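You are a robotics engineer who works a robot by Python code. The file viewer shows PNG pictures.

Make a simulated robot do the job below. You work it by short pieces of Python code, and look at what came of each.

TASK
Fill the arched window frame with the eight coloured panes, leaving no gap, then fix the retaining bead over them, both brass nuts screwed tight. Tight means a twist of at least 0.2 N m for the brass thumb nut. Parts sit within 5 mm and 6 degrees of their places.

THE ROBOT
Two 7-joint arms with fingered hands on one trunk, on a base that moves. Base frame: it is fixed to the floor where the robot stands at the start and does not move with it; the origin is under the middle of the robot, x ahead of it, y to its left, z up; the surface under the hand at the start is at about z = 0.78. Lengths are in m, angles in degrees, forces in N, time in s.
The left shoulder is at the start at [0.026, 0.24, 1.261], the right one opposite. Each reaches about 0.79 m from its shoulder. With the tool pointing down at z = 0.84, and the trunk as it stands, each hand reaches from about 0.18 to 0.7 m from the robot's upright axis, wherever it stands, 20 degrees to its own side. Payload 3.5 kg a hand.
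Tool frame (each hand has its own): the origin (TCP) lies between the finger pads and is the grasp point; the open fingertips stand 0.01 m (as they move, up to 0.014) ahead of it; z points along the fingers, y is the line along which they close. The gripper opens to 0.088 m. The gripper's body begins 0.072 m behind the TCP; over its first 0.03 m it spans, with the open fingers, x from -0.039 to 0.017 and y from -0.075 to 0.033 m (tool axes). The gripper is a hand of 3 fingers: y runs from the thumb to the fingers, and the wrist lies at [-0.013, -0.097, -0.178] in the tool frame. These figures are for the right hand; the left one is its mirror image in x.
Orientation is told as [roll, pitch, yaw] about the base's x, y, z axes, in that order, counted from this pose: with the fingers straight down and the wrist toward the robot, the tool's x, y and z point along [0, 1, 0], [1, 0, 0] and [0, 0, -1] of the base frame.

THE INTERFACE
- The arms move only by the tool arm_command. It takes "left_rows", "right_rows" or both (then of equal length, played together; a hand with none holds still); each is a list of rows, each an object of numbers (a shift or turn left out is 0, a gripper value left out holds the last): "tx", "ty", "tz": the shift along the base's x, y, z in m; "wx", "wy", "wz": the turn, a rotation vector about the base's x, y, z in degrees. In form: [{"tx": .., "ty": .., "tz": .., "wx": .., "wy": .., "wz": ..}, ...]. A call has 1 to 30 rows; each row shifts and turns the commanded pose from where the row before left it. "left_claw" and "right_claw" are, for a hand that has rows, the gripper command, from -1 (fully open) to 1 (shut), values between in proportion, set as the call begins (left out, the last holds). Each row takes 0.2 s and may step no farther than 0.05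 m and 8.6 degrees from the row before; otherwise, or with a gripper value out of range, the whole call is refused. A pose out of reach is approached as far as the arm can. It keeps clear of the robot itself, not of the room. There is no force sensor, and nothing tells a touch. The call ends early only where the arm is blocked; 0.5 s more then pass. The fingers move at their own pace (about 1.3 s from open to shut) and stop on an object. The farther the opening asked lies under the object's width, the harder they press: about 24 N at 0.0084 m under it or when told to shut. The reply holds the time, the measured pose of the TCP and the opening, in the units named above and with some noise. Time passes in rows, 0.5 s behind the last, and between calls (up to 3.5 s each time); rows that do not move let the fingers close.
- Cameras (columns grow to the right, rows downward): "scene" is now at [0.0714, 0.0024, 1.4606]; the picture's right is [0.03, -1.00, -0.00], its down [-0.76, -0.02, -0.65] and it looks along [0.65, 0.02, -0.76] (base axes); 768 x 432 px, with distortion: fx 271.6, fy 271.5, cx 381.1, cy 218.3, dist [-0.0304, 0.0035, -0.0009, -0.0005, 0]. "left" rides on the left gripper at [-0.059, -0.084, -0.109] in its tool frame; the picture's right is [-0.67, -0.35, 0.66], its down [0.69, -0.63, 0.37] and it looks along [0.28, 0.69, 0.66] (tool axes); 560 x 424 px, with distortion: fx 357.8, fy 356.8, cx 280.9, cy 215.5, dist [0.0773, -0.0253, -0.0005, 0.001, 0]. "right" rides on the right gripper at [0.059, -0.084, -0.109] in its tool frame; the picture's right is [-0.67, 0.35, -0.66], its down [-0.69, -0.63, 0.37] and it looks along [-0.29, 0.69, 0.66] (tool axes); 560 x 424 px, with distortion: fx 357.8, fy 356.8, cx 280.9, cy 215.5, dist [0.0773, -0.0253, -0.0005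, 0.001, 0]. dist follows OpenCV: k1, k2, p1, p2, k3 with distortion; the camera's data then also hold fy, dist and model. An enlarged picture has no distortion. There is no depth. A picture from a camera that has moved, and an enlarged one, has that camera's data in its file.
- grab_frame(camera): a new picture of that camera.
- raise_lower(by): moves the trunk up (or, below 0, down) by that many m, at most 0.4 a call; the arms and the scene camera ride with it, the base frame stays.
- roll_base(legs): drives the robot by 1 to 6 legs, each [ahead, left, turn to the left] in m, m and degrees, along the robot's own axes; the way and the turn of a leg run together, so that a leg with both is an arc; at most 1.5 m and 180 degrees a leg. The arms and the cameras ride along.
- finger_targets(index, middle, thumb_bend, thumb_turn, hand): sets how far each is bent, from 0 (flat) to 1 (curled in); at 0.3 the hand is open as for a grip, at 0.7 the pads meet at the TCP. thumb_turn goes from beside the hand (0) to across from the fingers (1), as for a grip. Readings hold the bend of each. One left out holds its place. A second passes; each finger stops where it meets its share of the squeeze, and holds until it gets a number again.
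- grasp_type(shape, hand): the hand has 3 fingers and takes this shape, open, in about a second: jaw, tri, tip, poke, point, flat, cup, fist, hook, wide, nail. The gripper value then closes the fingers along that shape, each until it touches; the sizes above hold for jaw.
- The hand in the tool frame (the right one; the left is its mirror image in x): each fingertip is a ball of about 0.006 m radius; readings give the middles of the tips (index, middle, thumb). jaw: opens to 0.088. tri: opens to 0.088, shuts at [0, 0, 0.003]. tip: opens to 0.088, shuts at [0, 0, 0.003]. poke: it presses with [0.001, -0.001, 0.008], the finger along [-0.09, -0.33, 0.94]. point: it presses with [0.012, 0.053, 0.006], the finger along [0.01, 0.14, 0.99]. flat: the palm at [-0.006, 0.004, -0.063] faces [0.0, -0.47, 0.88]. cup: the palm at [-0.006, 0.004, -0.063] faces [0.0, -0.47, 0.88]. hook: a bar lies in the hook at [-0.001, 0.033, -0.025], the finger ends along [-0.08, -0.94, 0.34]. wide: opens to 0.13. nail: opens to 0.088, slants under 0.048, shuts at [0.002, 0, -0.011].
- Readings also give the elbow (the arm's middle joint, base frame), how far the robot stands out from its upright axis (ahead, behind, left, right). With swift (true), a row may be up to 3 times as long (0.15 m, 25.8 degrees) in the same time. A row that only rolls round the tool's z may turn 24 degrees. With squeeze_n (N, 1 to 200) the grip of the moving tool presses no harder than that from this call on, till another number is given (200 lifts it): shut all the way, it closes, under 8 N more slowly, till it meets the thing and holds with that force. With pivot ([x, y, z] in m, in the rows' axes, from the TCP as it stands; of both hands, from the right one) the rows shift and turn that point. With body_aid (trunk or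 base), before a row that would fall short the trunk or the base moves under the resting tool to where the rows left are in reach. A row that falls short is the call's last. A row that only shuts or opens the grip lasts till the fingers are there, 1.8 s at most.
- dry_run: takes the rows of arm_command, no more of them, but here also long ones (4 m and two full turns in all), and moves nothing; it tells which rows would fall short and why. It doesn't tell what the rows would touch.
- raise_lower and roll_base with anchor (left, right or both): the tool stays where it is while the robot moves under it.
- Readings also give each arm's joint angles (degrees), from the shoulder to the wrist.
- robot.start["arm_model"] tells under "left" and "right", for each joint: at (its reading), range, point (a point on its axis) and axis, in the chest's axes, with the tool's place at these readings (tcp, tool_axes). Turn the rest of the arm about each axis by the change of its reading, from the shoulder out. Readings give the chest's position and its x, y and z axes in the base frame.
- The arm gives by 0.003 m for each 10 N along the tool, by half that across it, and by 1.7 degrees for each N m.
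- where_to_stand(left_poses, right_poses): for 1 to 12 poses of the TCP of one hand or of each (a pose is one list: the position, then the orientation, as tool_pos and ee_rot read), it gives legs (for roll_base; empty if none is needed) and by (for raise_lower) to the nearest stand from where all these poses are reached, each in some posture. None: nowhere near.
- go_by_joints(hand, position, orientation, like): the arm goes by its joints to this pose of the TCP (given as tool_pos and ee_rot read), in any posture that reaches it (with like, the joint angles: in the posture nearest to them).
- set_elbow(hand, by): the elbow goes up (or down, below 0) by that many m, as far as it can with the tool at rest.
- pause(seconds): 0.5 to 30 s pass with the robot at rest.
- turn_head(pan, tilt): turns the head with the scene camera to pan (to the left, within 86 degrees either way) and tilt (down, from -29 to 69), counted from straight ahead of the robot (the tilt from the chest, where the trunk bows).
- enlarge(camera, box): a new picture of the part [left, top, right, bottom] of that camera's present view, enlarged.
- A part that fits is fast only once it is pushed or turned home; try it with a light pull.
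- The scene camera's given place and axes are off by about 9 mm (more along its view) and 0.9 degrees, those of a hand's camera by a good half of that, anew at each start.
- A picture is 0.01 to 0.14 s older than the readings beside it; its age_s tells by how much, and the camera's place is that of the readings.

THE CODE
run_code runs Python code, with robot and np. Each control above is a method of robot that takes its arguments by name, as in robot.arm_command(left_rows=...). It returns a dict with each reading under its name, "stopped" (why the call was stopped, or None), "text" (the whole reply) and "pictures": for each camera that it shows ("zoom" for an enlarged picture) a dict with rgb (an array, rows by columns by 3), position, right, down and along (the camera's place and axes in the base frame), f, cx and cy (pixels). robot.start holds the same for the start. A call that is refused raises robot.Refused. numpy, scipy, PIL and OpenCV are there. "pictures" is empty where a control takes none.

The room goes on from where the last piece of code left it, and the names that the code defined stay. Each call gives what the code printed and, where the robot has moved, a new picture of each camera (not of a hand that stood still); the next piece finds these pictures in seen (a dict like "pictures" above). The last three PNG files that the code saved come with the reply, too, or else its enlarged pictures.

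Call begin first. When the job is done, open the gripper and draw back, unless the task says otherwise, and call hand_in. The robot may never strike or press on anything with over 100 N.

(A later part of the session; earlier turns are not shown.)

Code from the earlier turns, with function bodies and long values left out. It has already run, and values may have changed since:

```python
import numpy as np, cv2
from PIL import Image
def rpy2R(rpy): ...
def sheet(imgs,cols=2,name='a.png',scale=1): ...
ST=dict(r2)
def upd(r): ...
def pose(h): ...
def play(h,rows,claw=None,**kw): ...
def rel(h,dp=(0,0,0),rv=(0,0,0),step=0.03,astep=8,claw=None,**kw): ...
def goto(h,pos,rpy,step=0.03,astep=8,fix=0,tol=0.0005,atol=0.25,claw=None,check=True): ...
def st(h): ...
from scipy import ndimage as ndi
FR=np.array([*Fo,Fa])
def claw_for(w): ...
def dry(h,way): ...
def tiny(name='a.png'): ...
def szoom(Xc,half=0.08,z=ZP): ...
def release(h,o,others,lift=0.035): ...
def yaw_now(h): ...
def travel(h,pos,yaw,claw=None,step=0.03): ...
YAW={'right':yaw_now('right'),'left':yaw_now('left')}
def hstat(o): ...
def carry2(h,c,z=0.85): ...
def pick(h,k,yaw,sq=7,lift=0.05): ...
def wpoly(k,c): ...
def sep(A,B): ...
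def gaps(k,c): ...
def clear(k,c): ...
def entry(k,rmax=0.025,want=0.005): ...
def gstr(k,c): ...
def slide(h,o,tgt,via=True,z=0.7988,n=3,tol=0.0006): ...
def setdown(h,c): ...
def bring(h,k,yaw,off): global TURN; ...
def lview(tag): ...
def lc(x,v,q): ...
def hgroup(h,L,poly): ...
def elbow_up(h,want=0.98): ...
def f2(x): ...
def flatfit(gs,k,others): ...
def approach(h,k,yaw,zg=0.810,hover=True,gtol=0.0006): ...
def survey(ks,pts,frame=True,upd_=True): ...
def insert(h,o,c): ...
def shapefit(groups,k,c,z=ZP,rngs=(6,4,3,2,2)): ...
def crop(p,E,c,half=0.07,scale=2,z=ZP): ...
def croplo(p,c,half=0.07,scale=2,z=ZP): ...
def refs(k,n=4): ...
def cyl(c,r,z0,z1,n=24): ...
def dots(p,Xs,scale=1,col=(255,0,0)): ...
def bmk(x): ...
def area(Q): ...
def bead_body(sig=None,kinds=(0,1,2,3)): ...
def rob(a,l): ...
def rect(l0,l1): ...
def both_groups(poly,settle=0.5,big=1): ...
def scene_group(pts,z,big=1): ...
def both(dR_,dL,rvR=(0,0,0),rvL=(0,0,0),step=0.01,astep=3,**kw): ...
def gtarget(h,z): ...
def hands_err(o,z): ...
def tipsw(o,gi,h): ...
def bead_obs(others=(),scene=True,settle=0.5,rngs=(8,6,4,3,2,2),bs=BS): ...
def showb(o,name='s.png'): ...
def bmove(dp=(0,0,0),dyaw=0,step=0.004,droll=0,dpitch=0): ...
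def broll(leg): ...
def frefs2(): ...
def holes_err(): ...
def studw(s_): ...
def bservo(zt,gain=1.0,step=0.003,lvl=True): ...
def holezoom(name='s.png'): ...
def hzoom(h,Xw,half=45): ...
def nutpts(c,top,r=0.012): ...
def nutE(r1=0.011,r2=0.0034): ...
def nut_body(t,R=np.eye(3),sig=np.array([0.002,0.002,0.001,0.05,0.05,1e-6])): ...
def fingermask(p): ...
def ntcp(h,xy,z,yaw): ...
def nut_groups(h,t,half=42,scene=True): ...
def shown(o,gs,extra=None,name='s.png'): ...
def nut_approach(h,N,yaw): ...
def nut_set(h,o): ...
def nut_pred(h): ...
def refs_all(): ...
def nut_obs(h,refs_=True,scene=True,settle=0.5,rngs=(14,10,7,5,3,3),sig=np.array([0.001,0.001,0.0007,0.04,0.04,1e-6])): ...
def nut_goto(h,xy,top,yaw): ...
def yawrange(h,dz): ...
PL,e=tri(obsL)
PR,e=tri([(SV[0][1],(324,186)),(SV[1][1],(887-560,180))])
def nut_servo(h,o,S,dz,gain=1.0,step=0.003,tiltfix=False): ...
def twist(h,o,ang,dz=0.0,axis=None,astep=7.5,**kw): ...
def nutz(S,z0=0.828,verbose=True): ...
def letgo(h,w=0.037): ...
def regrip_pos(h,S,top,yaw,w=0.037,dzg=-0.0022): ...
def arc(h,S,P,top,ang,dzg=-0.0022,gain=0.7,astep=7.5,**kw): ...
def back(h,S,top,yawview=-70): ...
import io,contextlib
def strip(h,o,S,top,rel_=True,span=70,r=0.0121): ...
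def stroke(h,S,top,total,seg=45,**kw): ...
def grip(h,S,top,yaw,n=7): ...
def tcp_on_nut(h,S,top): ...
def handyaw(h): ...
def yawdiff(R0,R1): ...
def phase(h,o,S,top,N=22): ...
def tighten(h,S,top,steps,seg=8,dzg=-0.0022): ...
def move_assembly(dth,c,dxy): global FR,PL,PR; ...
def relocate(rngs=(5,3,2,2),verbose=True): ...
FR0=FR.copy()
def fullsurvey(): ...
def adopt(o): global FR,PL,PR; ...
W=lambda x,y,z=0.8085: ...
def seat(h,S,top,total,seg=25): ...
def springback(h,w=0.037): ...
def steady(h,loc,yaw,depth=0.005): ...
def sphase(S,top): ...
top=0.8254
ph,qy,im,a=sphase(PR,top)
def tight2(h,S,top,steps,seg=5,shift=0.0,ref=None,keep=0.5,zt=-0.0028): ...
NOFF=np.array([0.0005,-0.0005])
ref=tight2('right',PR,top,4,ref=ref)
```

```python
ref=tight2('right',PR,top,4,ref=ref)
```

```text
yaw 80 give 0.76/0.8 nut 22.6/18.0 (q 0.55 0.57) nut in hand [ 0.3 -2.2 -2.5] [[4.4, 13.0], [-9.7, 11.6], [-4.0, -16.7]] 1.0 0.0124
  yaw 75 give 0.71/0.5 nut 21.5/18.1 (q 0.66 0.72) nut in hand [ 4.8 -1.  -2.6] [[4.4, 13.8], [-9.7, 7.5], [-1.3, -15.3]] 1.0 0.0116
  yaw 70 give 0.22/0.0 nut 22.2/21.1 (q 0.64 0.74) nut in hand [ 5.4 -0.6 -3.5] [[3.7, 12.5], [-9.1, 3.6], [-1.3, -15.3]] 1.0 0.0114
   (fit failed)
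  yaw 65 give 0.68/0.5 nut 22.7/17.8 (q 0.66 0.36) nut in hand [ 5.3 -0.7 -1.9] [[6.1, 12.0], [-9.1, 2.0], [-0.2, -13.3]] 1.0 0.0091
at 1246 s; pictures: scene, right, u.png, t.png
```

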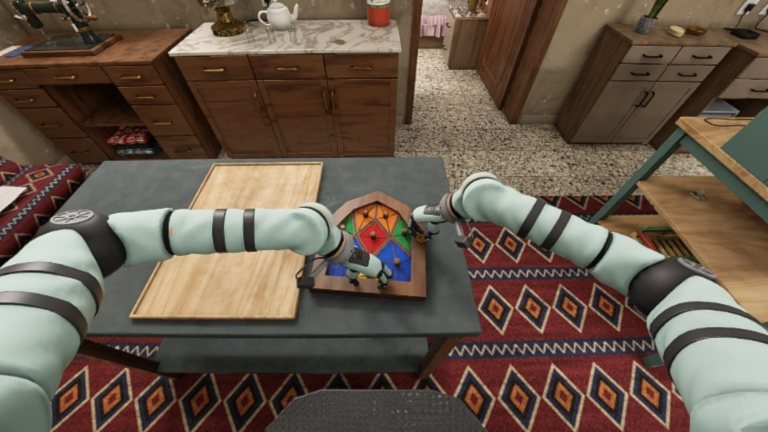

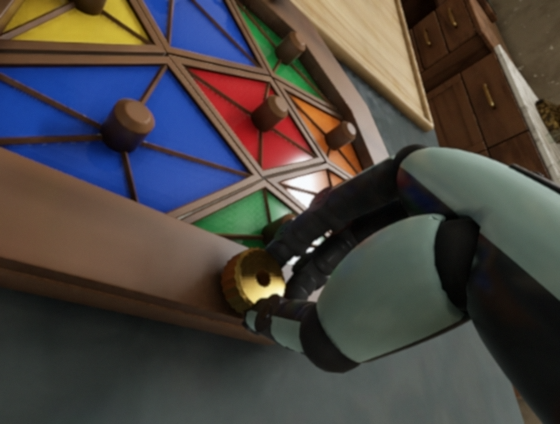

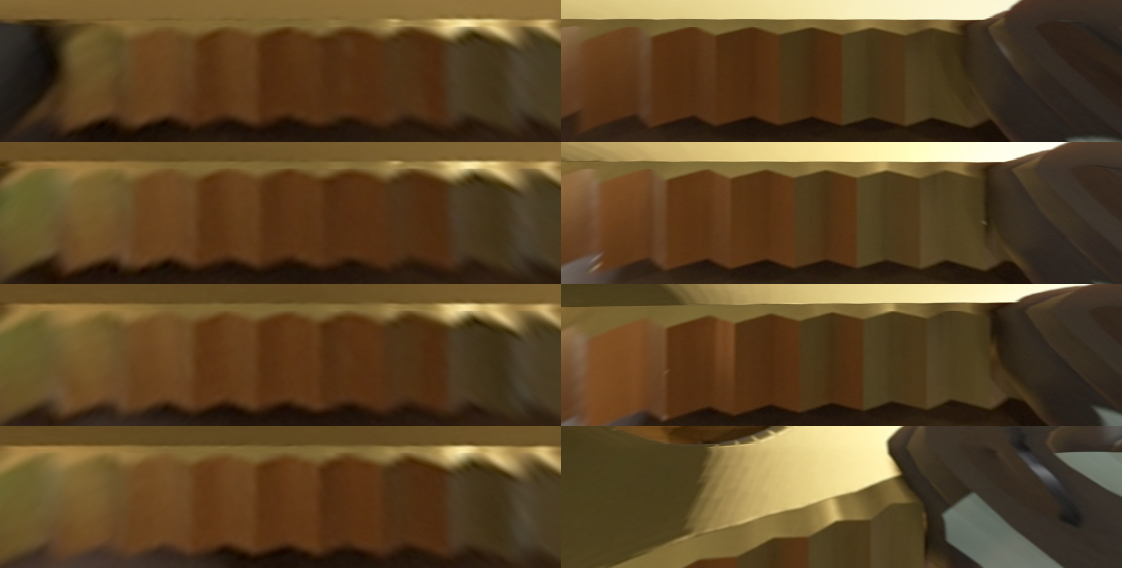

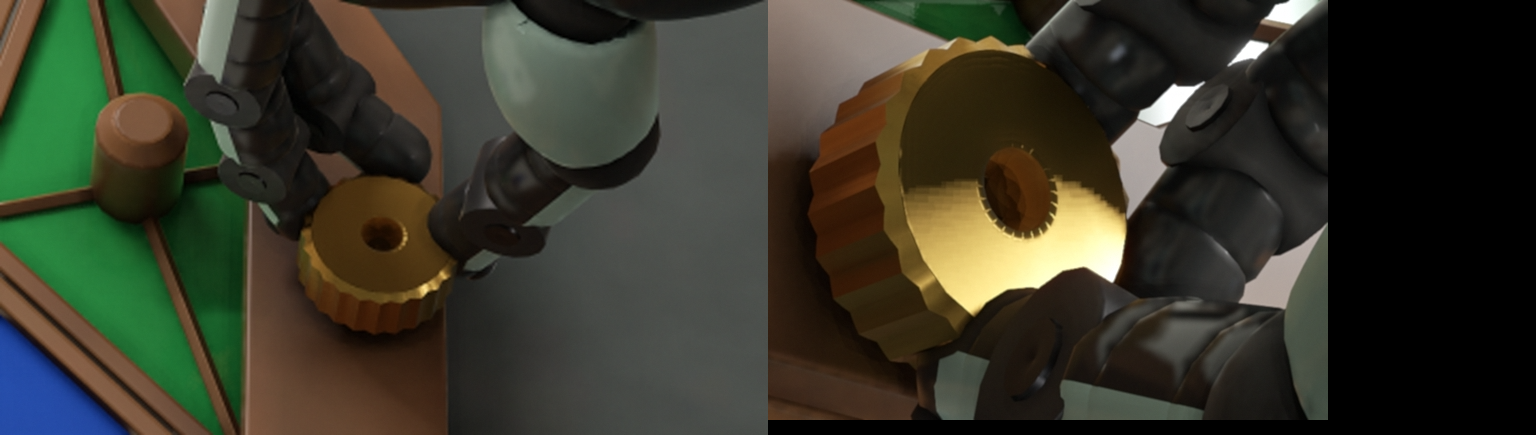

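```python
LOGR=list(ref['log']); e0R=ref['e0']
letgo('right',0.044); rel('right',[0,0,0.025],step=0.007); st('right'); st('left')
travel('right',ntcp('right',PR[:2],0.85,140),140); upd(robot.pause(seconds=0.5))
o=relocate((12,8,5,3,2,2)); o=relocate(); print(FR,FR-FR0)
def baseline(h,S,y_start,y_end,seg=5):
    travel(h,ntcp(h,S[:2],0.845,y_start+10),y_start+10); out=[]; c=ST[h+'_ee_rot'][2]
    goto(h,ntcp(h,S[:2],0.845,y_start+10),[0,0,y_start+10])
    while YAW[h]>y_end:
        y0=YAW[h]; rel(h,ntcp(h,S[:2],0,y0-seg)-ntcp(h,S[:2],0,y0),[0,0,-seg],astep=3); YAW[h]-=seg
        out.append(round((ST[h+'_ee_rot'][2]-YAW[h]+180)%360-180,1))
    return out
print('loaded reading-cmd',[(y,round(eg+e0R-130,1)) for y,_,eg,_ in LOGR])
print('free',baseline('right',PR,130,65))
```

```text
right t 1250.4 [0.6717, -0.3801, 0.8473] [-0.2, -0.1, 64.9] w 0.0435 el [0.4594, -0.6957, 1.0337] q [54.3, 46.7, -53.2, 95.6, 87.5, -62.2, 6.2]
left t 1250.4 [0.5448, -0.2667, 0.8187] [0.1, 0.2, -89.9] w 0.0394 el [0.4491, 0.0855, 1.0704] q [67.7, 45.1, -80.0, 105.5, 95.8, -48.0, -12.7]
  frame moved [-3.1  0.6] mm -1.20 deg inl {'bead': np.float64(0.92), 'F': np.float64(0.98), 'B2': np.float64(0.05), 'G2': np.float64(0.07), 'O1': np.float64(0.62), 'O2': np.float64(0.85), 'G1': np.float64(0.0), 'B1': np.float64(0.0), 'R': np.float64(0.59), 'Y': np.float64(0.0)}
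  frame moved [-0. -0.] mm -0.02 deg inl {'bead': np.float64(0.91), 'F': np.float64(1.0), 'B2': np.float64(0.07), 'G2': np.float64(0.06), 'O1': np.float64(0.64), 'O2': np.float64(0.82), 'G1': np.float64(0.0), 'B1': np.float64(0.0), 'R': np.float64(0.59), 'Y': np.float64(0.0)}
[ 0.5546 -0.2623 -1.1664] [ 0.0029  0.0072 -3.7328]
loaded reading-cmd [(125, -0.1), (120, 0.1), (115, 0.2), (110, 0.4), (105, 0.3), (100, 0.4), (95, 0.5), (90, 0.5), (85, 0.5), (80, 0.4), (75, 0.1), (70, -0.4), (65, 0.1)]
free [0.3, 0.5, 0.6, 0.7, 0.4, 0.3, 0.4, 0.5, 0.8, 0.5, 0.4, 0.4, 0.6, 0.2, 0.5]
at 1266 s; pictures: scene, right, 3795_zoom.png, 3797_zoom.png, 3799_zoom.png
```

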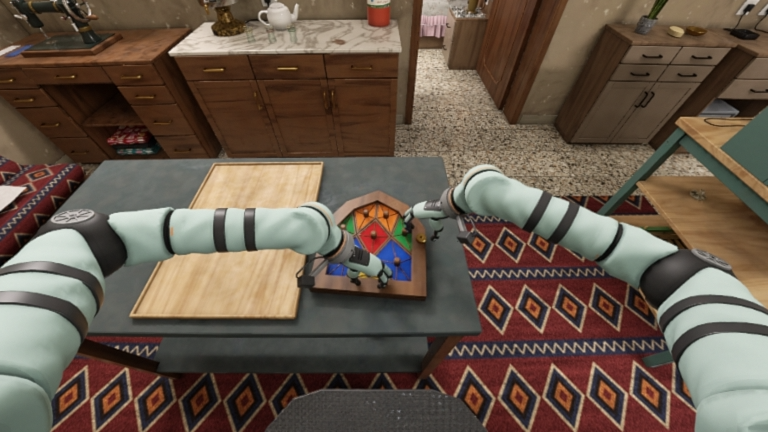

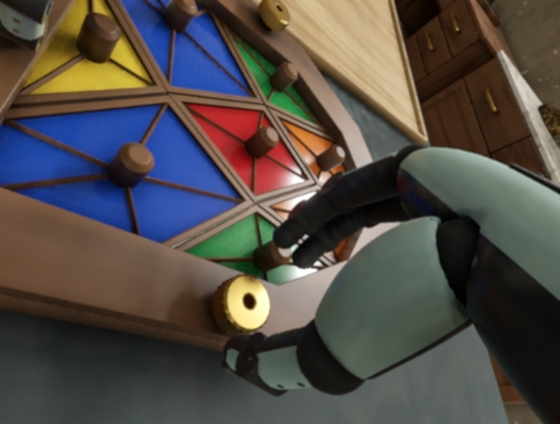

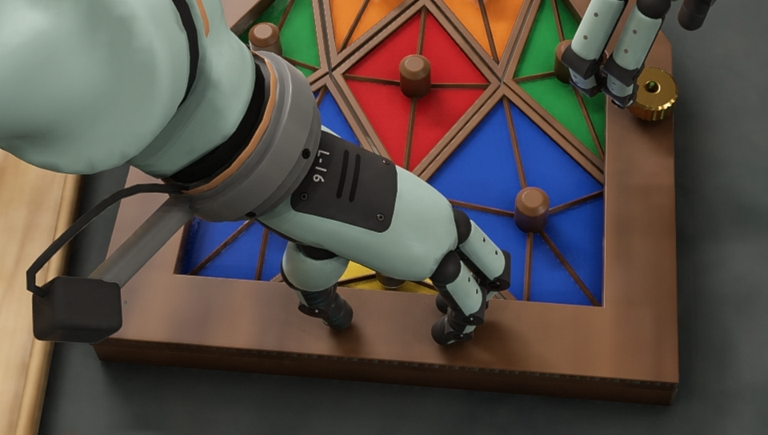

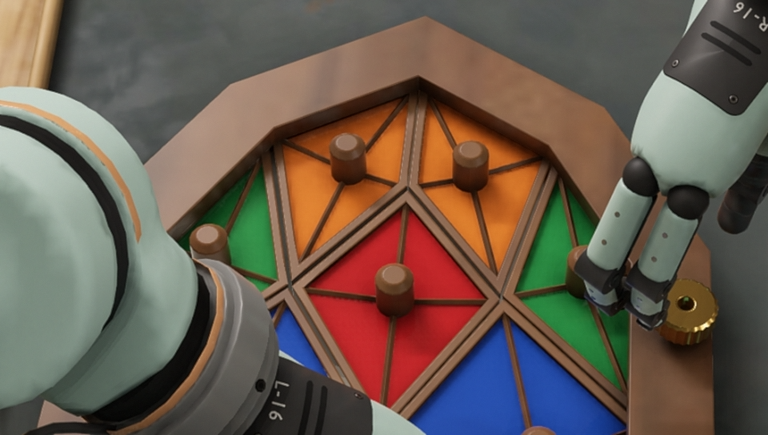

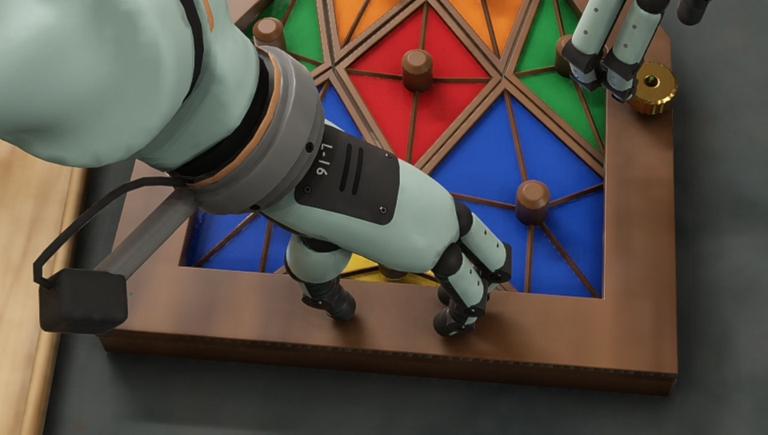

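```python
rel('left',[0,0,0.03],step=0.006); rel('left',[0,0,0.06],step=0.02)
travel('left',(0.58,-0.08,0.93),-70)
travel('right',ntcp('right',PR[:2],0.92,90),90); travel('right',(0.62,-0.50,0.93),90); upd(robot.pause(seconds=0.5))
o=fullsurvey(); adopt(o)
a=nutz(PL,0.8253); b=nutz(PR,0.8253); sheet([a['s']['rgb'],b['s']['rgb']],2,'t.png')
r=upd(robot.roll_base(legs=[[0,0.2,0]])); print(r['stopped'],ST['robot x, y, heading']); st('left'); st('right')
```

```text
bead n=1178 inl=0.70 d mm [-0.3  0.1  0. ] deg [ 0.    0.06 -0.09] z 0.8085
  F n=422 inl=0.49 d mm [-0.2  0.   0. ] deg [ 0.  0. -0.] z 0.7985
  B2 n=266 inl=0.99 d mm [ 1.3 -0.4  0. ] deg [-0.    0.   -0.06] z 0.7985
  G2 n=159 inl=0.97 d mm [ 1.6 -0.   0. ] deg [ 0.   -0.    0.25] z 0.7985
  O1 n=195 inl=0.73 d mm [0.3 0.1 0. ] deg [ 0.   -0.   -0.18] z 0.7985
  O2 n=172 inl=0.88 d mm [-0.3 -0.2 -0. ] deg [-0.02  0.01 -0.09] z 0.7985
  G1 n=133 inl=0.92 d mm [-1.1  0.5 -0. ] deg [ 0.01 -0.01  0.1 ] z 0.7985
  B1 n=421 inl=0.97 d mm [-0.2 -0.5  0.1] deg [ 0.02 -0.04 -0.04] z 0.7986
  R n=374 inl=0.84 d mm [ 0.3 -0.4  0.2] deg [-0.05 -0.08  0.11] z 0.7987
  Y n=126 inl=1.00 d mm [ 0.4 -1.   0. ] deg [-0.   -0.    0.24] z 0.7985
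  cam0 d mm [-0.   0.  -0.4] deg [ 0.  0. -0.]
B2 [ 1.7 -0.3 -0.1]; G2 [2.  0.4 0.2]; O1 [0.5 0.  0.3]; O2 [ 0.2 -0.6 -0.3]; G1 [-2.1  1.3  0.6]; B1 [ 0.  -0.9  0.1]; R [-1.  -0.6  0. ]; Y [ 0.5 -0.3  0.3]; 
FR [ 0.5544 -0.2623 -1.1701] PL [ 0.6708 -0.1479  0.8215] PR [ 0.6658 -0.3816  0.8214]
  nutz t=1274.3 top z 0.82503  lateral [ 0.13 -0.3 ] inl 0.87 n 77
  nutz t=1274.3 top z 0.82543  lateral [-0.07 -0.36] inl 0.70 n 92
None [0.1387, -0.1096, 3.1]
left t 1276.5 [0.5677, 0.1211, 0.9298] [-0.1, 0.4, -70.2] w 0.0397 el [0.3371, 0.3994, 1.1718] q [68.5, 80.4, -70.4, 115.4, 119.5, -50.7, -19.7]
right t 1276.5 [0.6078, -0.2981, 0.9303] [0.1, 0.3, 89.8] w 0.0435 el [0.4, -0.5832, 1.102] q [51.4, 69.5, -43.4, 105.0, 128.0, -77.9, -27.3]
at 1276 s; pictures: scene, right, left, t.png
```

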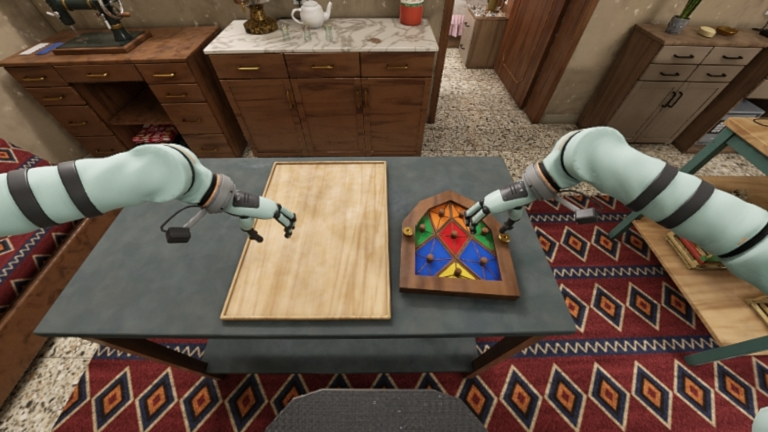

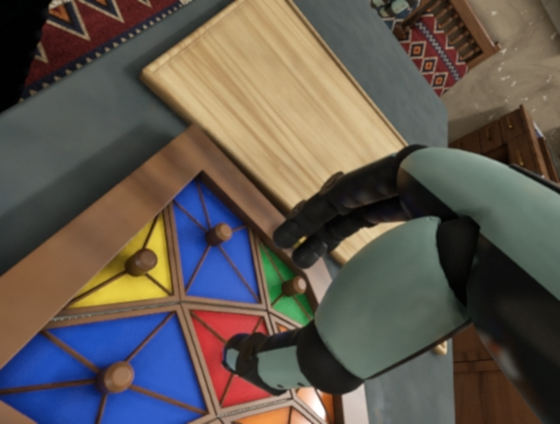

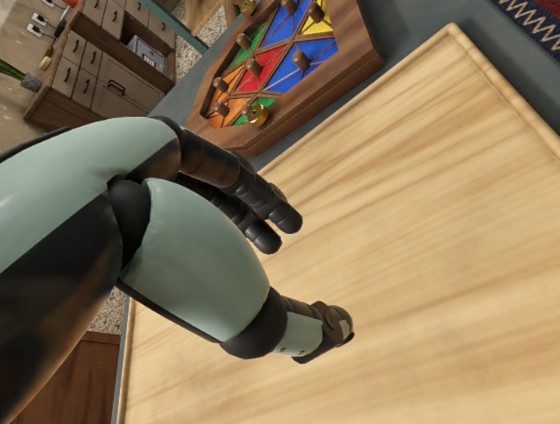

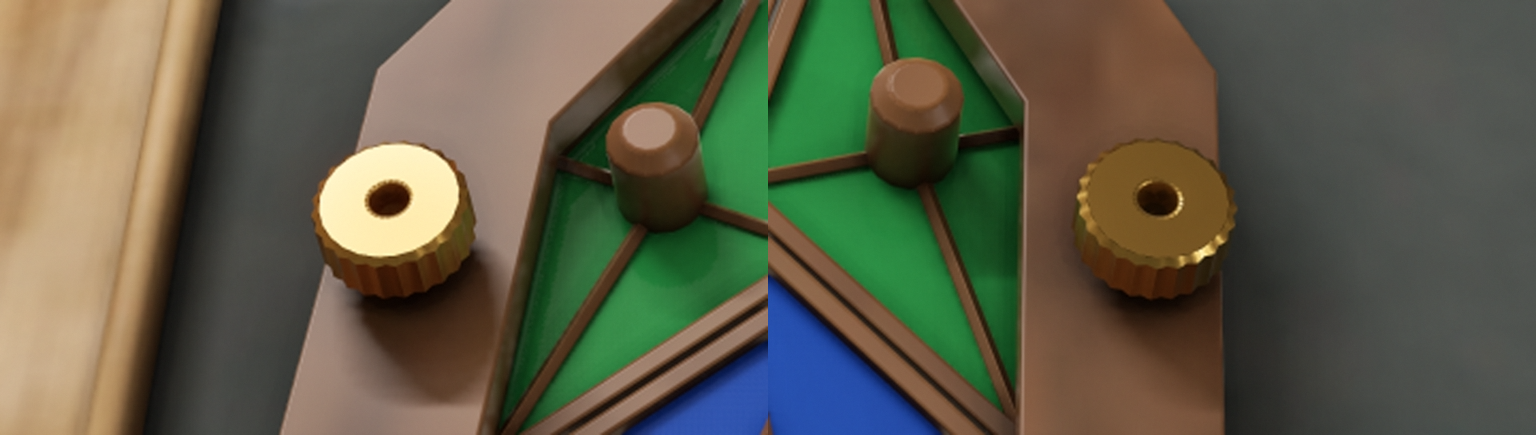

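```python
YAW['left']=-70; YAW['right']=90
travel('right',(0.62,-0.42,0.93),90); upd(robot.pause(seconds=0.5))
o=relocate((8,5,3,2,2)); o=relocate(); print(FR,PL,PR)
a=nutz(PL,0.8253)
for y in (170,160,150,140,100): print(y,dry('right',[((PL[0],PL[1],0.86),100),((PL[0],PL[1],0.86),y),((PL[0],PL[1],0.823),y)])[:150])
P=W(-0.0107,0.095); print(P)
for y in (-110,-100,-90,-70): print(y,dry('left',[((P[0],P[1],0.89),y),((P[0],P[1],0.812),y)])[:150])
tiny()
```

```text
frame moved [-0.   0.1] mm -0.03 deg inl {'bead': np.float64(0.91), 'F': np.float64(0.97), 'B2': np.float64(1.0), 'G2': np.float64(0.71), 'O1': np.float64(0.95), 'O2': np.float64(0.94), 'G1': np.float64(0.65), 'B1': np.float64(0.57), 'R': np.float64(0.89), 'Y': np.float64(1.0)}
  frame moved [ 0. -0.] mm -0.00 deg inl {'bead': np.float64(0.91), 'F': np.float64(0.96), 'B2': np.float64(1.0), 'G2': np.float64(0.69), 'O1': np.float64(0.97), 'O2': np.float64(0.94), 'G1': np.float64(0.6), 'B1': np.float64(0.6), 'R': np.float64(0.88), 'Y': np.float64(1.0)}
[ 0.5544 -0.2621 -1.2004] [ 0.6708 -0.1478  0.8215] [ 0.6657 -0.3814  0.8214]
  nutz t=1279.1 top z 0.82478  lateral [-0.04 -0.38] inl 0.86 n 92
170 right hand would fall short: row 4 (row 4: the arm is stretched; short by 0.025 m and 0.0 degrees; the last pose is in reach with the trunk moved by -
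160 every row is in reach
150 every row is in reach
140 every row is in reach
100 every row is in reach
[ 0.5457 -0.1669  0.8085]
-110 every row is in reach
-100 every row is in reach
-90 every row is in reach
-70 every row is in reach
at 1279 s; pictures: scene, right, a.png
```

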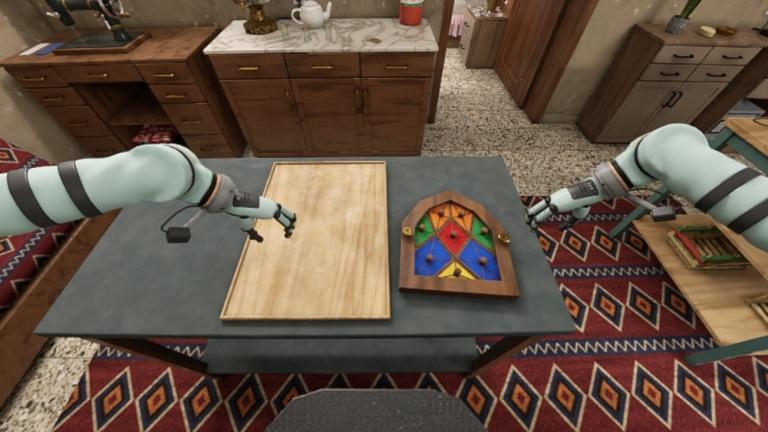

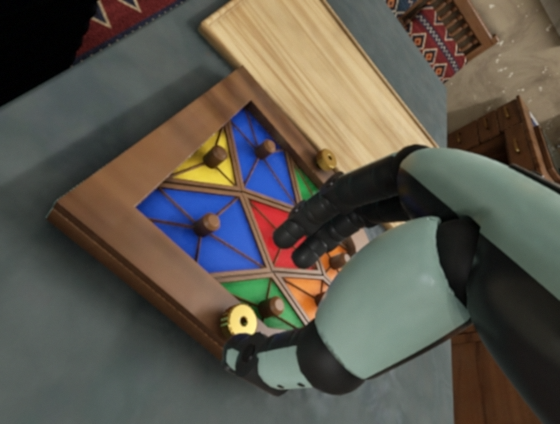

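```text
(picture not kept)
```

```python
top=0.8252
steady('left',(-0.0107,0.093),-90,depth=0.007); st('left')
travel('right',ntcp('right',PL[:2],0.88,150),150,claw=claw_for(0.037))
o=regrip_pos('right',PL,top,150); st('right')
s=szoom(PL[:2],0.05,0.82); sheet([s['rgb'],o['gs'][0]['pics'][0]['rgb']],2,'t.png')
```

```text
cmd 0.8224 [ 0.545  -0.1688  0.8235] [0.52, 0.52, 0.52, 1.0] [3.1 3.4 3. ]
   cmd 0.8204 [ 0.5463 -0.1706  0.8211] [0.52, 0.52, 0.52, 1.0] [3.1 3.4 3. ]
   cmd 0.8184 [ 0.5465 -0.1689  0.8201] [0.52, 0.52, 0.52, 1.0] [3.1 3.4 3. ]
   cmd 0.8164 [ 0.5448 -0.1695  0.8177] [0.52, 0.52, 0.52, 1.0] [3.1 3.4 3. ]
   cmd 0.8144 [ 0.5455 -0.1692  0.8183] [0.52, 0.52, 0.52, 1.0] [3.1 3.4 1.7]
   cmd 0.8124 [ 0.5454 -0.1692  0.8182] [0.53, 0.52, 0.51, 1.0] [3.1 3.7 1.7]
   cmd 0.8104 [ 0.5454 -0.1694  0.8181] [0.53, 0.53, 0.51, 1.0] [3.1 3.7 1.7]
left t 1287.1 [0.5454, -0.1694, 0.8181] [-0.2, 0.1, -90.3] w 0.0402 el [0.4751, 0.194, 1.06] q [73.8, 27.3, -81.4, 92.4, 93.5, -49.0, -5.0]
   0 inl 0.48 [  0.3   0.1 -20.5] [ 0.3  0.3 -1.1]
   1 inl 0.44 [-2.4 -2.6 -8.4] [-0.8  0.6 -0.5]
   2 inl 0.49 [-0.3  1.  -0.1] [-0.4  0.  -0.9]
   3 inl 0.15 [ 2.  -0.1 -1.4] [-0.8 -0.7 -0.5]
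   4 inl 0.48 [-0.7 -0.1  0.3] [-1.3  0.4 -0.4]
right t 1296.3 [0.6726, -0.1474, 0.8231] [0.0, 0.4, 149.7] w 0.0384 el [0.5071, -0.3108, 1.065] q [75.0, 15.2, -55.0, 32.2, 137.4, -120.9, -77.1]
at 1296 s; pictures: scene, right, left, t.png
```

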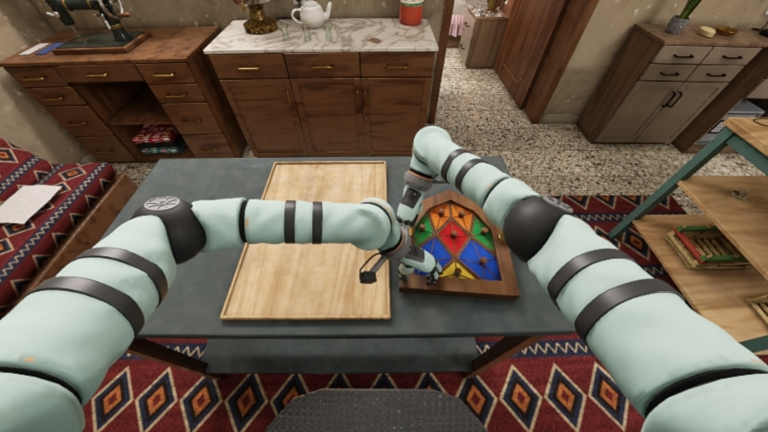

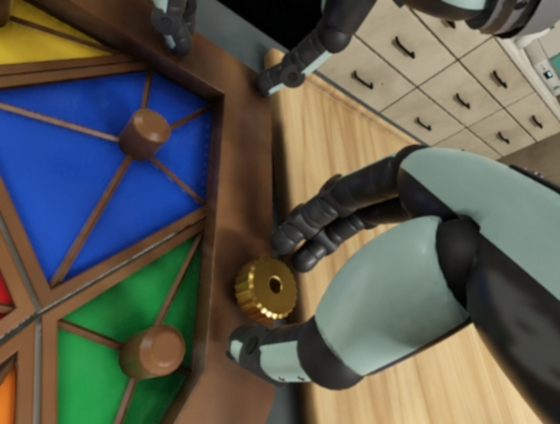

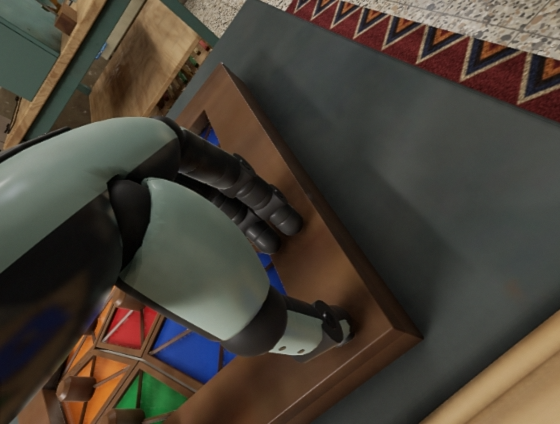

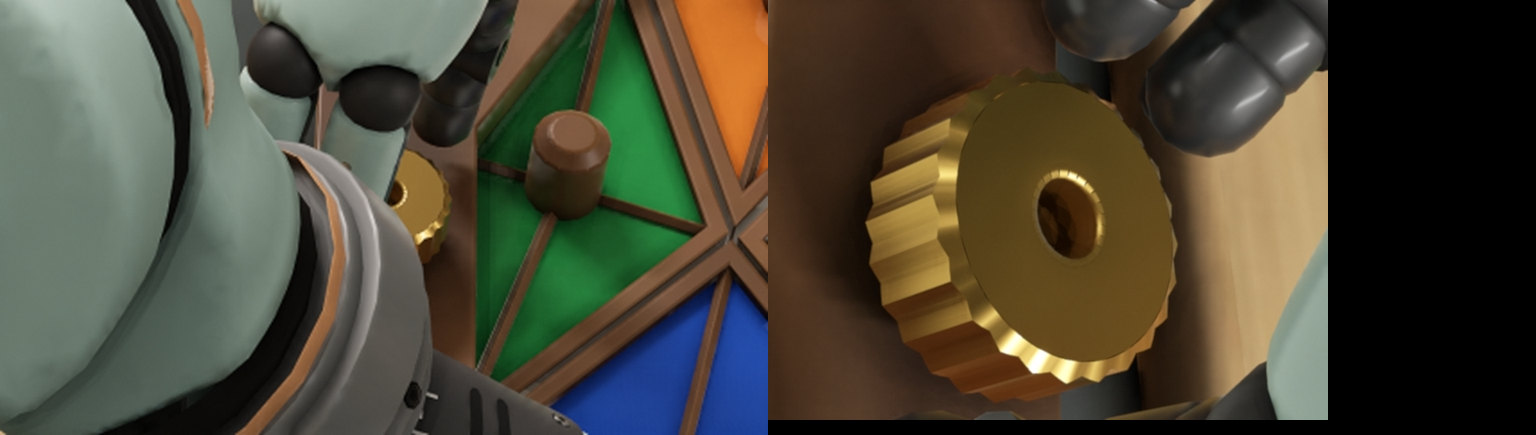

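```python
def gprof(im):
    band=im[50:110].astype(float); pr=band.mean(0); brass=((band[...,0]-band[...,2])>0.2*band[...,0]).mean(0)>0.95
    brass=ndi.binary_erosion(brass,iterations=8); brass[:70]=False; brass[-70:]=False
    g=np.linalg.norm(ndi.gaussian_filter1d(pr,1.5,axis=0,order=1),axis=1); g=np.sqrt(g); g=(g-g[brass].mean())*brass; return g
def tight3(h,S,top,steps,seg=5,ref=None,keep=0.5,zt=-0.0028,stall=2):
    ims=[]
    def obs():
        o=tcp_on_nut(h,S,top); im,az=strip(h,o,S,top,r=0.0125); ims.append(im)
        return o,gprof(im),az,pose(h)[1].T@(np.array([S[0],S[1],top])-o['G'][0]['pos'])
    if ref is None:
        o,g,az,nt=obs(); ref=dict(g=g,az=az,nt=nt,nut=0.0,log=[],still=0)
        print('  start',ST[h+'_ee_rot'],(nt*1e3).round(1),np.round(np.array(ST[h+'_fingertips'])*1e3,1).tolist(),ST[h+'_gripper_width'])
    for k in range(steps):
        y0=YAW[h]; g_=NOFF*([1,1] if h=='right' else [-1,1]); e=np.clip((ref['nt']-[g_[0],g_[1],zt])*keep,-0.0007,0.0007)*[1,0,1]
        d=ntcp(h,S[:2],0,y0-seg)-ntcp(h,S[:2],0,y0)+rpy2R([0,0,y0-seg/2])@e
        r=rel(h,d,[0,0,-seg],astep=3); YAW[h]-=seg
        o,g,az,nt=obs(); ss=np.arange(-20,36); c=[np.dot(np.roll(ref['g'],s),g) for s in ss]; s=ss[int(np.argmax(c))]
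        dn=((ref['az']-az+180)%360-180)-s/4; ref['nut']+=dn; ref.update(g=g,az=az,nt=nt)
        eg=(ST[h+'_ee_rot'][2]-YAW[h]+180)%360-180; ref['log'].append((YAW[h],round(eg,1),round(ref['nut'],1)))
        print('  yaw %d lag %.1f nut %+.1f = %.1f (c %.2f inl %.2f)'%(YAW[h],eg,dn,ref['nut'],max(c)/np.dot(g,g),o['B']['nut']['inl']),'nut in hand',(nt*1e3).round(1),np.round(np.array(ST[h+'_fingertips'])[:,:2]*1e3,1).tolist(),ST[h+'_bend'][3],ST[h+'_gripper_width'])
        ref['still']=ref['still']+1 if (dn<1.2 and ref['nut']>6) else 0
        if r['stopped'] or abs(ST[h+'_fingertips'][2][0]-nt[0])>0.0065 or nt[0]>0.003 or ST[h+'_fingertips'][1][1]<0.0085 or ref['still']>=stall: print('  halt'); break
    Image.fromarray(np.concatenate(ims,0)).save('u.png'); Image.fromarray(o['gs'][0]['pics'][0]['rgb']).save('t.png')
    return ref
NOFF=np.array([0.0,-0.0005])
play('right',[{'tz':0.0}]*4,claw=1,squeeze_n=7); play('right',[{'tz':0.0}]*3)
play('right',[{'tz':0.0}]*5,claw=1,squeeze_n=200)
ref=tight3('right',PL,top,6)
```

```text
start [0.1, 0.3, 149.9] [ 1.4  1.  -2.8] [[5.3, 15.0, 3.3], [-9.0, 13.1, 4.0], [-0.6, -14.7, 2.2]] 0.0167
  yaw 145 lag -0.1 nut +0.5 = 0.5 (c 0.87 inl 0.26) nut in hand [ 0.2  0.5 -2.8] [[5.3, 15.0], [-9.0, 13.1], [-3.1, -15.3]] 1.0 0.0162
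  yaw 140 lag 0.4 nut -0.0 = 0.4 (c 0.85 inl 0.40) nut in hand [ 0.7  1.2 -3.1] [[5.2, 14.0], [-9.0, 13.1], [-3.1, -15.3]] 1.0 0.0159
  yaw 135 lag 0.2 nut +0.1 = 0.5 (c 0.79 inl 0.35) nut in hand [-1.4  1.3 -1.1] [[5.7, 12.9], [-8.7, 14.5], [4.2, -14.7]] 0.99 0.0162
  yaw 130 lag 0.3 nut -0.3 = 0.2 (c 0.82 inl 0.32) nut in hand [-1.9  1.4 -1.4] [[5.7, 12.9], [-10.2, 13.1], [2.6, -14.6]] 1.0 0.0162
  yaw 125 lag 0.6 nut -0.3 = -0.1 (c 0.85 inl 0.33) nut in hand [-2.  -0.  -2.9] [[5.7, 12.9], [-10.2, 13.1], [0.7, -15.1]] 1.0 0.0161
  yaw 120 lag 0.6 nut -0.2 = -0.2 (c 0.91 inl 0.32) nut in hand [-1.7  0.7 -2.9] [[7.4, 13.0], [-10.1, 13.5], [0.6, -14.9]] 1.0 0.0159
at 1305 s; pictures: scene, right, u.png, t.png
```

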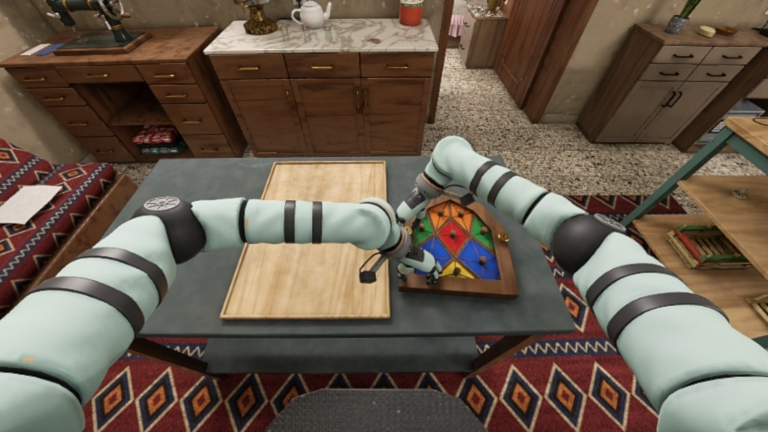

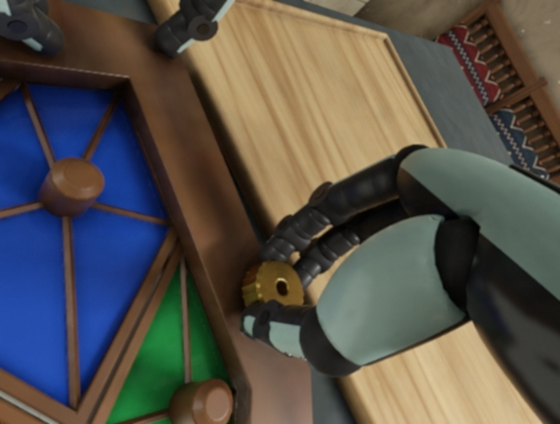

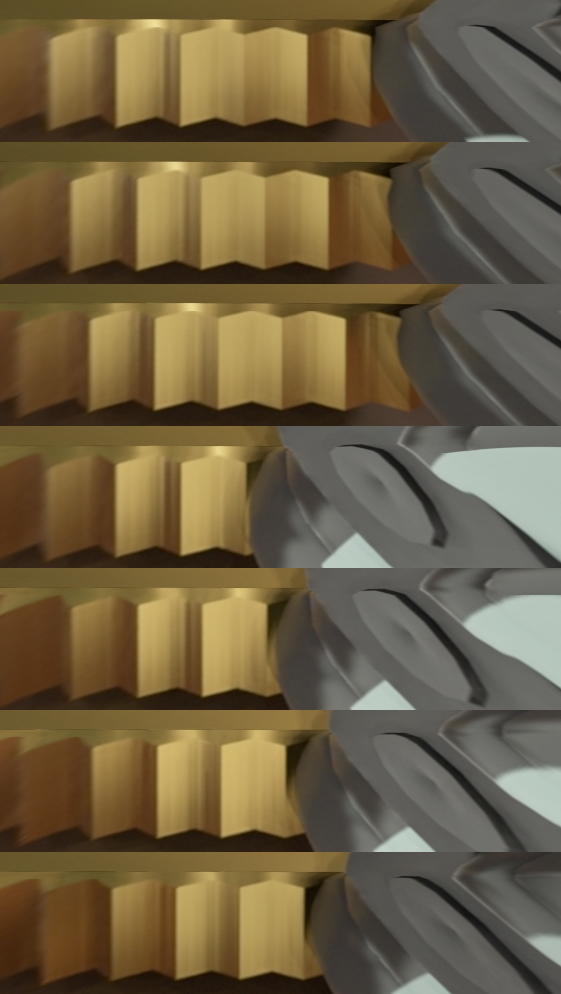

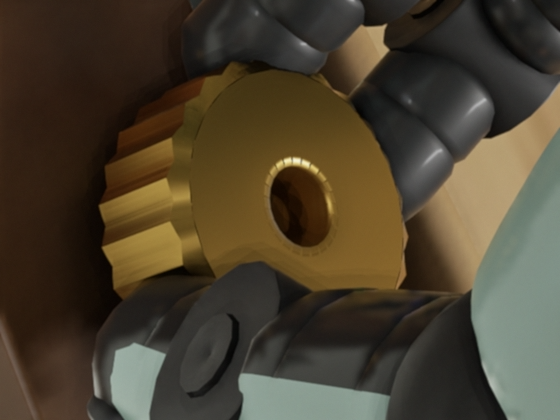

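```python
play('right',[{'tz':0.0}]*4,claw=1,squeeze_n=200); print(ST['right_gripper_width'],ST['right_fingertips'])
ref=tight3('right',PL,top,4,ref=ref); st('left')
```

```text
0.0159 [[0.0074, 0.013, 0.0024], [-0.0101, 0.0135, 0.0026], [0.0006, -0.0149, 0.0026]]
  yaw 115 lag 0.3 nut -0.5 = -0.8 (c 0.91 inl 0.49) nut in hand [ 1.   1.4 -1.9] [[5.5, 14.2], [-9.0, 11.7], [0.8, -15.8]] 1.0 0.0154
  yaw 110 lag 0.2 nut -0.2 = -1.0 (c 0.84 inl 0.54) nut in hand [ 1.1  0.6 -1.4] [[6.8, 14.5], [-7.7, 13.1], [0.0, -15.2]] 1.0 0.0159
  yaw 105 lag 0.2 nut +0.0 = -1.0 (c 0.87 inl 0.47) nut in hand [ 0.9  0.  -3. ] [[4.5, 14.5], [-7.7, 13.1], [-2.1, -15.7]] 1.0 0.016
  yaw 100 lag 0.6 nut +0.0 = -0.9 (c 0.95 inl 0.42) nut in hand [ 0.2  0.3 -3.1] [[4.5, 14.5], [-9.2, 13.2], [-3.1, -16.7]] 1.0 0.0159
left t 1309.8 [0.5449, -0.1709, 0.8174] [0.1, -0.4, -90.3] w 0.0405 el [0.4737, 0.1942, 1.0603] q [73.8, 27.4, -81.3, 92.6, 93.2, -48.7, -5.0]
at 1310 s; pictures: scene, right, u.png, t.png
```

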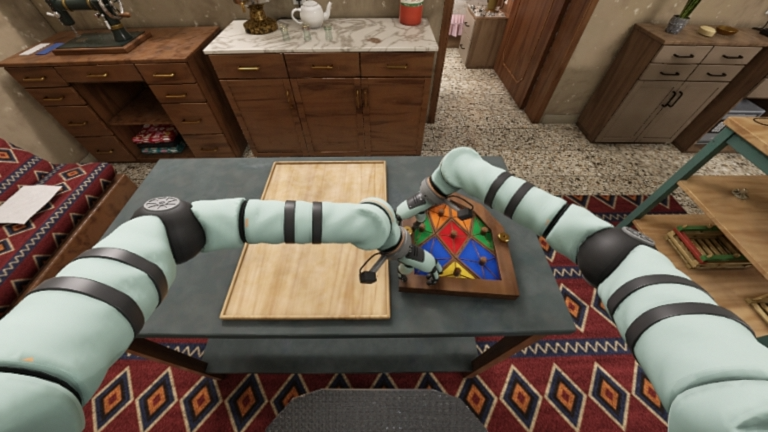

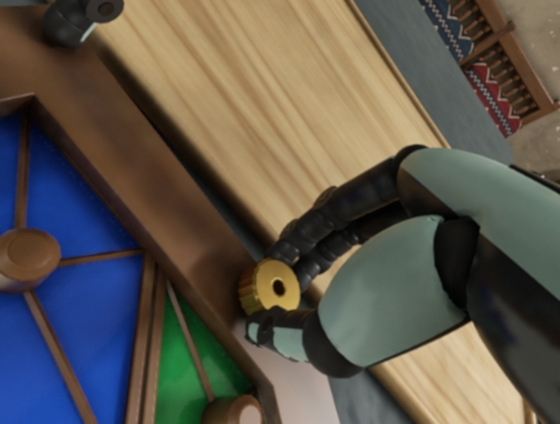

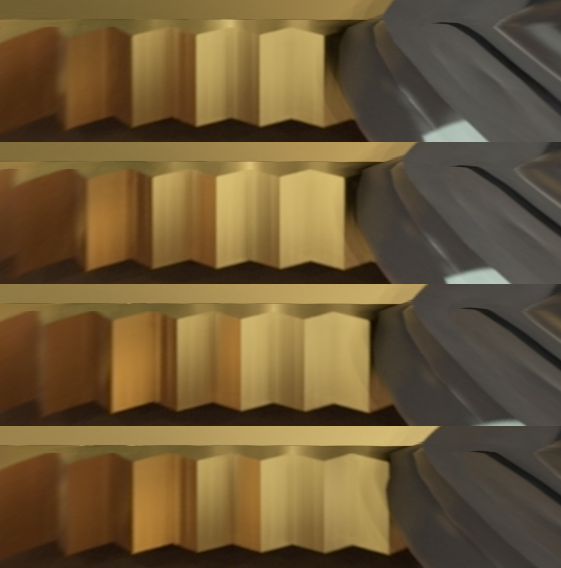

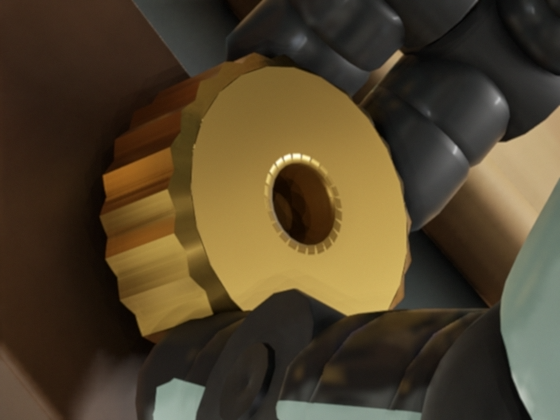

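```python
LOGL1=list(ref['log'])
springback('right',0.04)
def baseline2(h,S,n=8,seg=5):
    out=[]
    rel(h,[0,0,0.022],step=0.007)
    for sgn,m in ((1,n+1),(-1,n)):
        for k in range(m):
            y0=YAW[h]; rel(h,ntcp(h,S[:2],0,y0+sgn*seg)-ntcp(h,S[:2],0,y0),[0,0,sgn*seg],astep=3); YAW[h]+=sgn*seg
            if sgn<0: out.append(round((ST[h+'_ee_rot'][2]-YAW[h]+180)%360-180,1))
    return out
b=baseline2('right',PL); print('free',b,np.mean(b).round(2),'loaded',[l[1] for l in LOGL1],np.mean([l[1] for l in LOGL1[1:]]).round(2))
o=relocate(); tiny()
```

```text
null move deg [0.06 0.01 0.03] mm [ 0.18 -0.03  0.01]
  spring back deg [-0.02  0.03 -0.65] -> 0.38 N m mm (tool) [-0.56  0.35  0.87] [0.0, 0.4, 100.6] [0.0, 0.4, 99.9]
  null move deg [ 0.  0. -0.] mm [-0.01  0.07 -0.04]
free [-0.1, -0.2, -0.1, -0.1, 0.0, -0.3, -0.1, 0.1] -0.1 loaded [-0.1, 0.4, 0.2, 0.3, 0.6, 0.6, 0.3, 0.2, 0.2, 0.6] 0.38
  frame moved [ 0.1 -0.1] mm -0.04 deg inl {'bead': np.float64(0.77), 'F': np.float64(0.8), 'B2': np.float64(0.99), 'G2': np.float64(0.86), 'O1': np.float64(0.94), 'O2': np.float64(0.98), 'G1': np.float64(0.92), 'B1': np.float64(0.55), 'R': np.float64(0.91), 'Y': np.float64(0.93)}
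at 1331 s; pictures: scene, right, a.png
```

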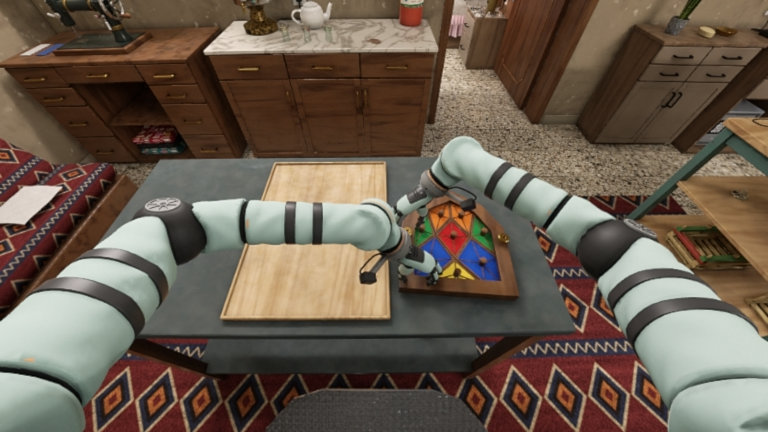

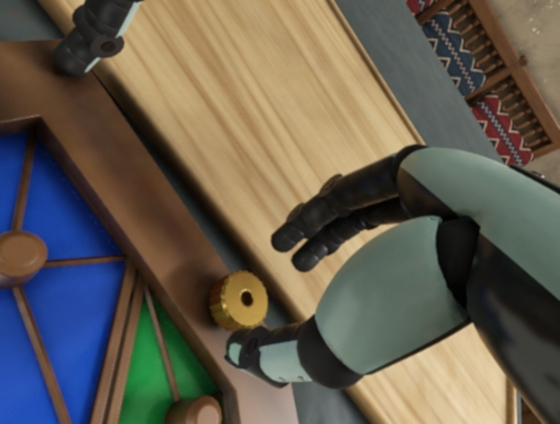

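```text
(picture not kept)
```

```python
travel('right',ntcp('right',PL[:2],0.89,110),110); travel('right',ntcp('right',PR[:2],0.89,130),130)
rel('left',[0,0,0.03],step=0.006); rel('left',[0,0,0.04],step=0.02)
with contextlib.redirect_stdout(io.StringIO()) as f_: steady('left',(-0.0107,-0.03),-90,depth=0.007)
print(f_.getvalue().strip().split('\n')[-1]); st('left')
relocate(verbose=False)
top=0.8252
o=regrip_pos('right',PR,top,130); st('right')
s=szoom(PR[:2],0.05,0.82); sheet([s['rgb'],o['gs'][0]['pics'][0]['rgb']],2,'t.png')
```

```text
cmd 0.8110 [ 0.5435 -0.2908  0.8188] [0.52, 0.52, 0.52, 1.0] [2.7 2.7 3.2]
left t 1343.1 [0.5435, -0.2908, 0.8188] [0.2, -0.2, -89.9] w 0.0396 el [0.4756, 0.0755, 1.0591] q [79.4, 5.4, -81.9, 71.0, 93.9, -48.6, -2.8]
   0 inl 0.51 [  0.3  -1.2 -18.7] [-0.4  0.1 -0.9]
   1 inl 0.56 [ 0.8 -0.4 -7.6] [ 0.   0.4 -0.4]
   2 inl 0.57 [-0.9 -0.6 -1.5] [-0.8  0.2 -0.2]
   3 inl 0.45 [-0.1 -0.6  0.2] [-0.9  0.6 -0.8]
right t 1348.6 [0.6666, -0.3814, 0.8236] [-0.1, 0.4, 130.1] w 0.0373 el [0.458, -0.5009, 1.0549] q [58.6, 49.4, -50.2, 55.3, 144.2, -117.3, -75.4]
at 1349 s; pictures: scene, right, left, t.png
```

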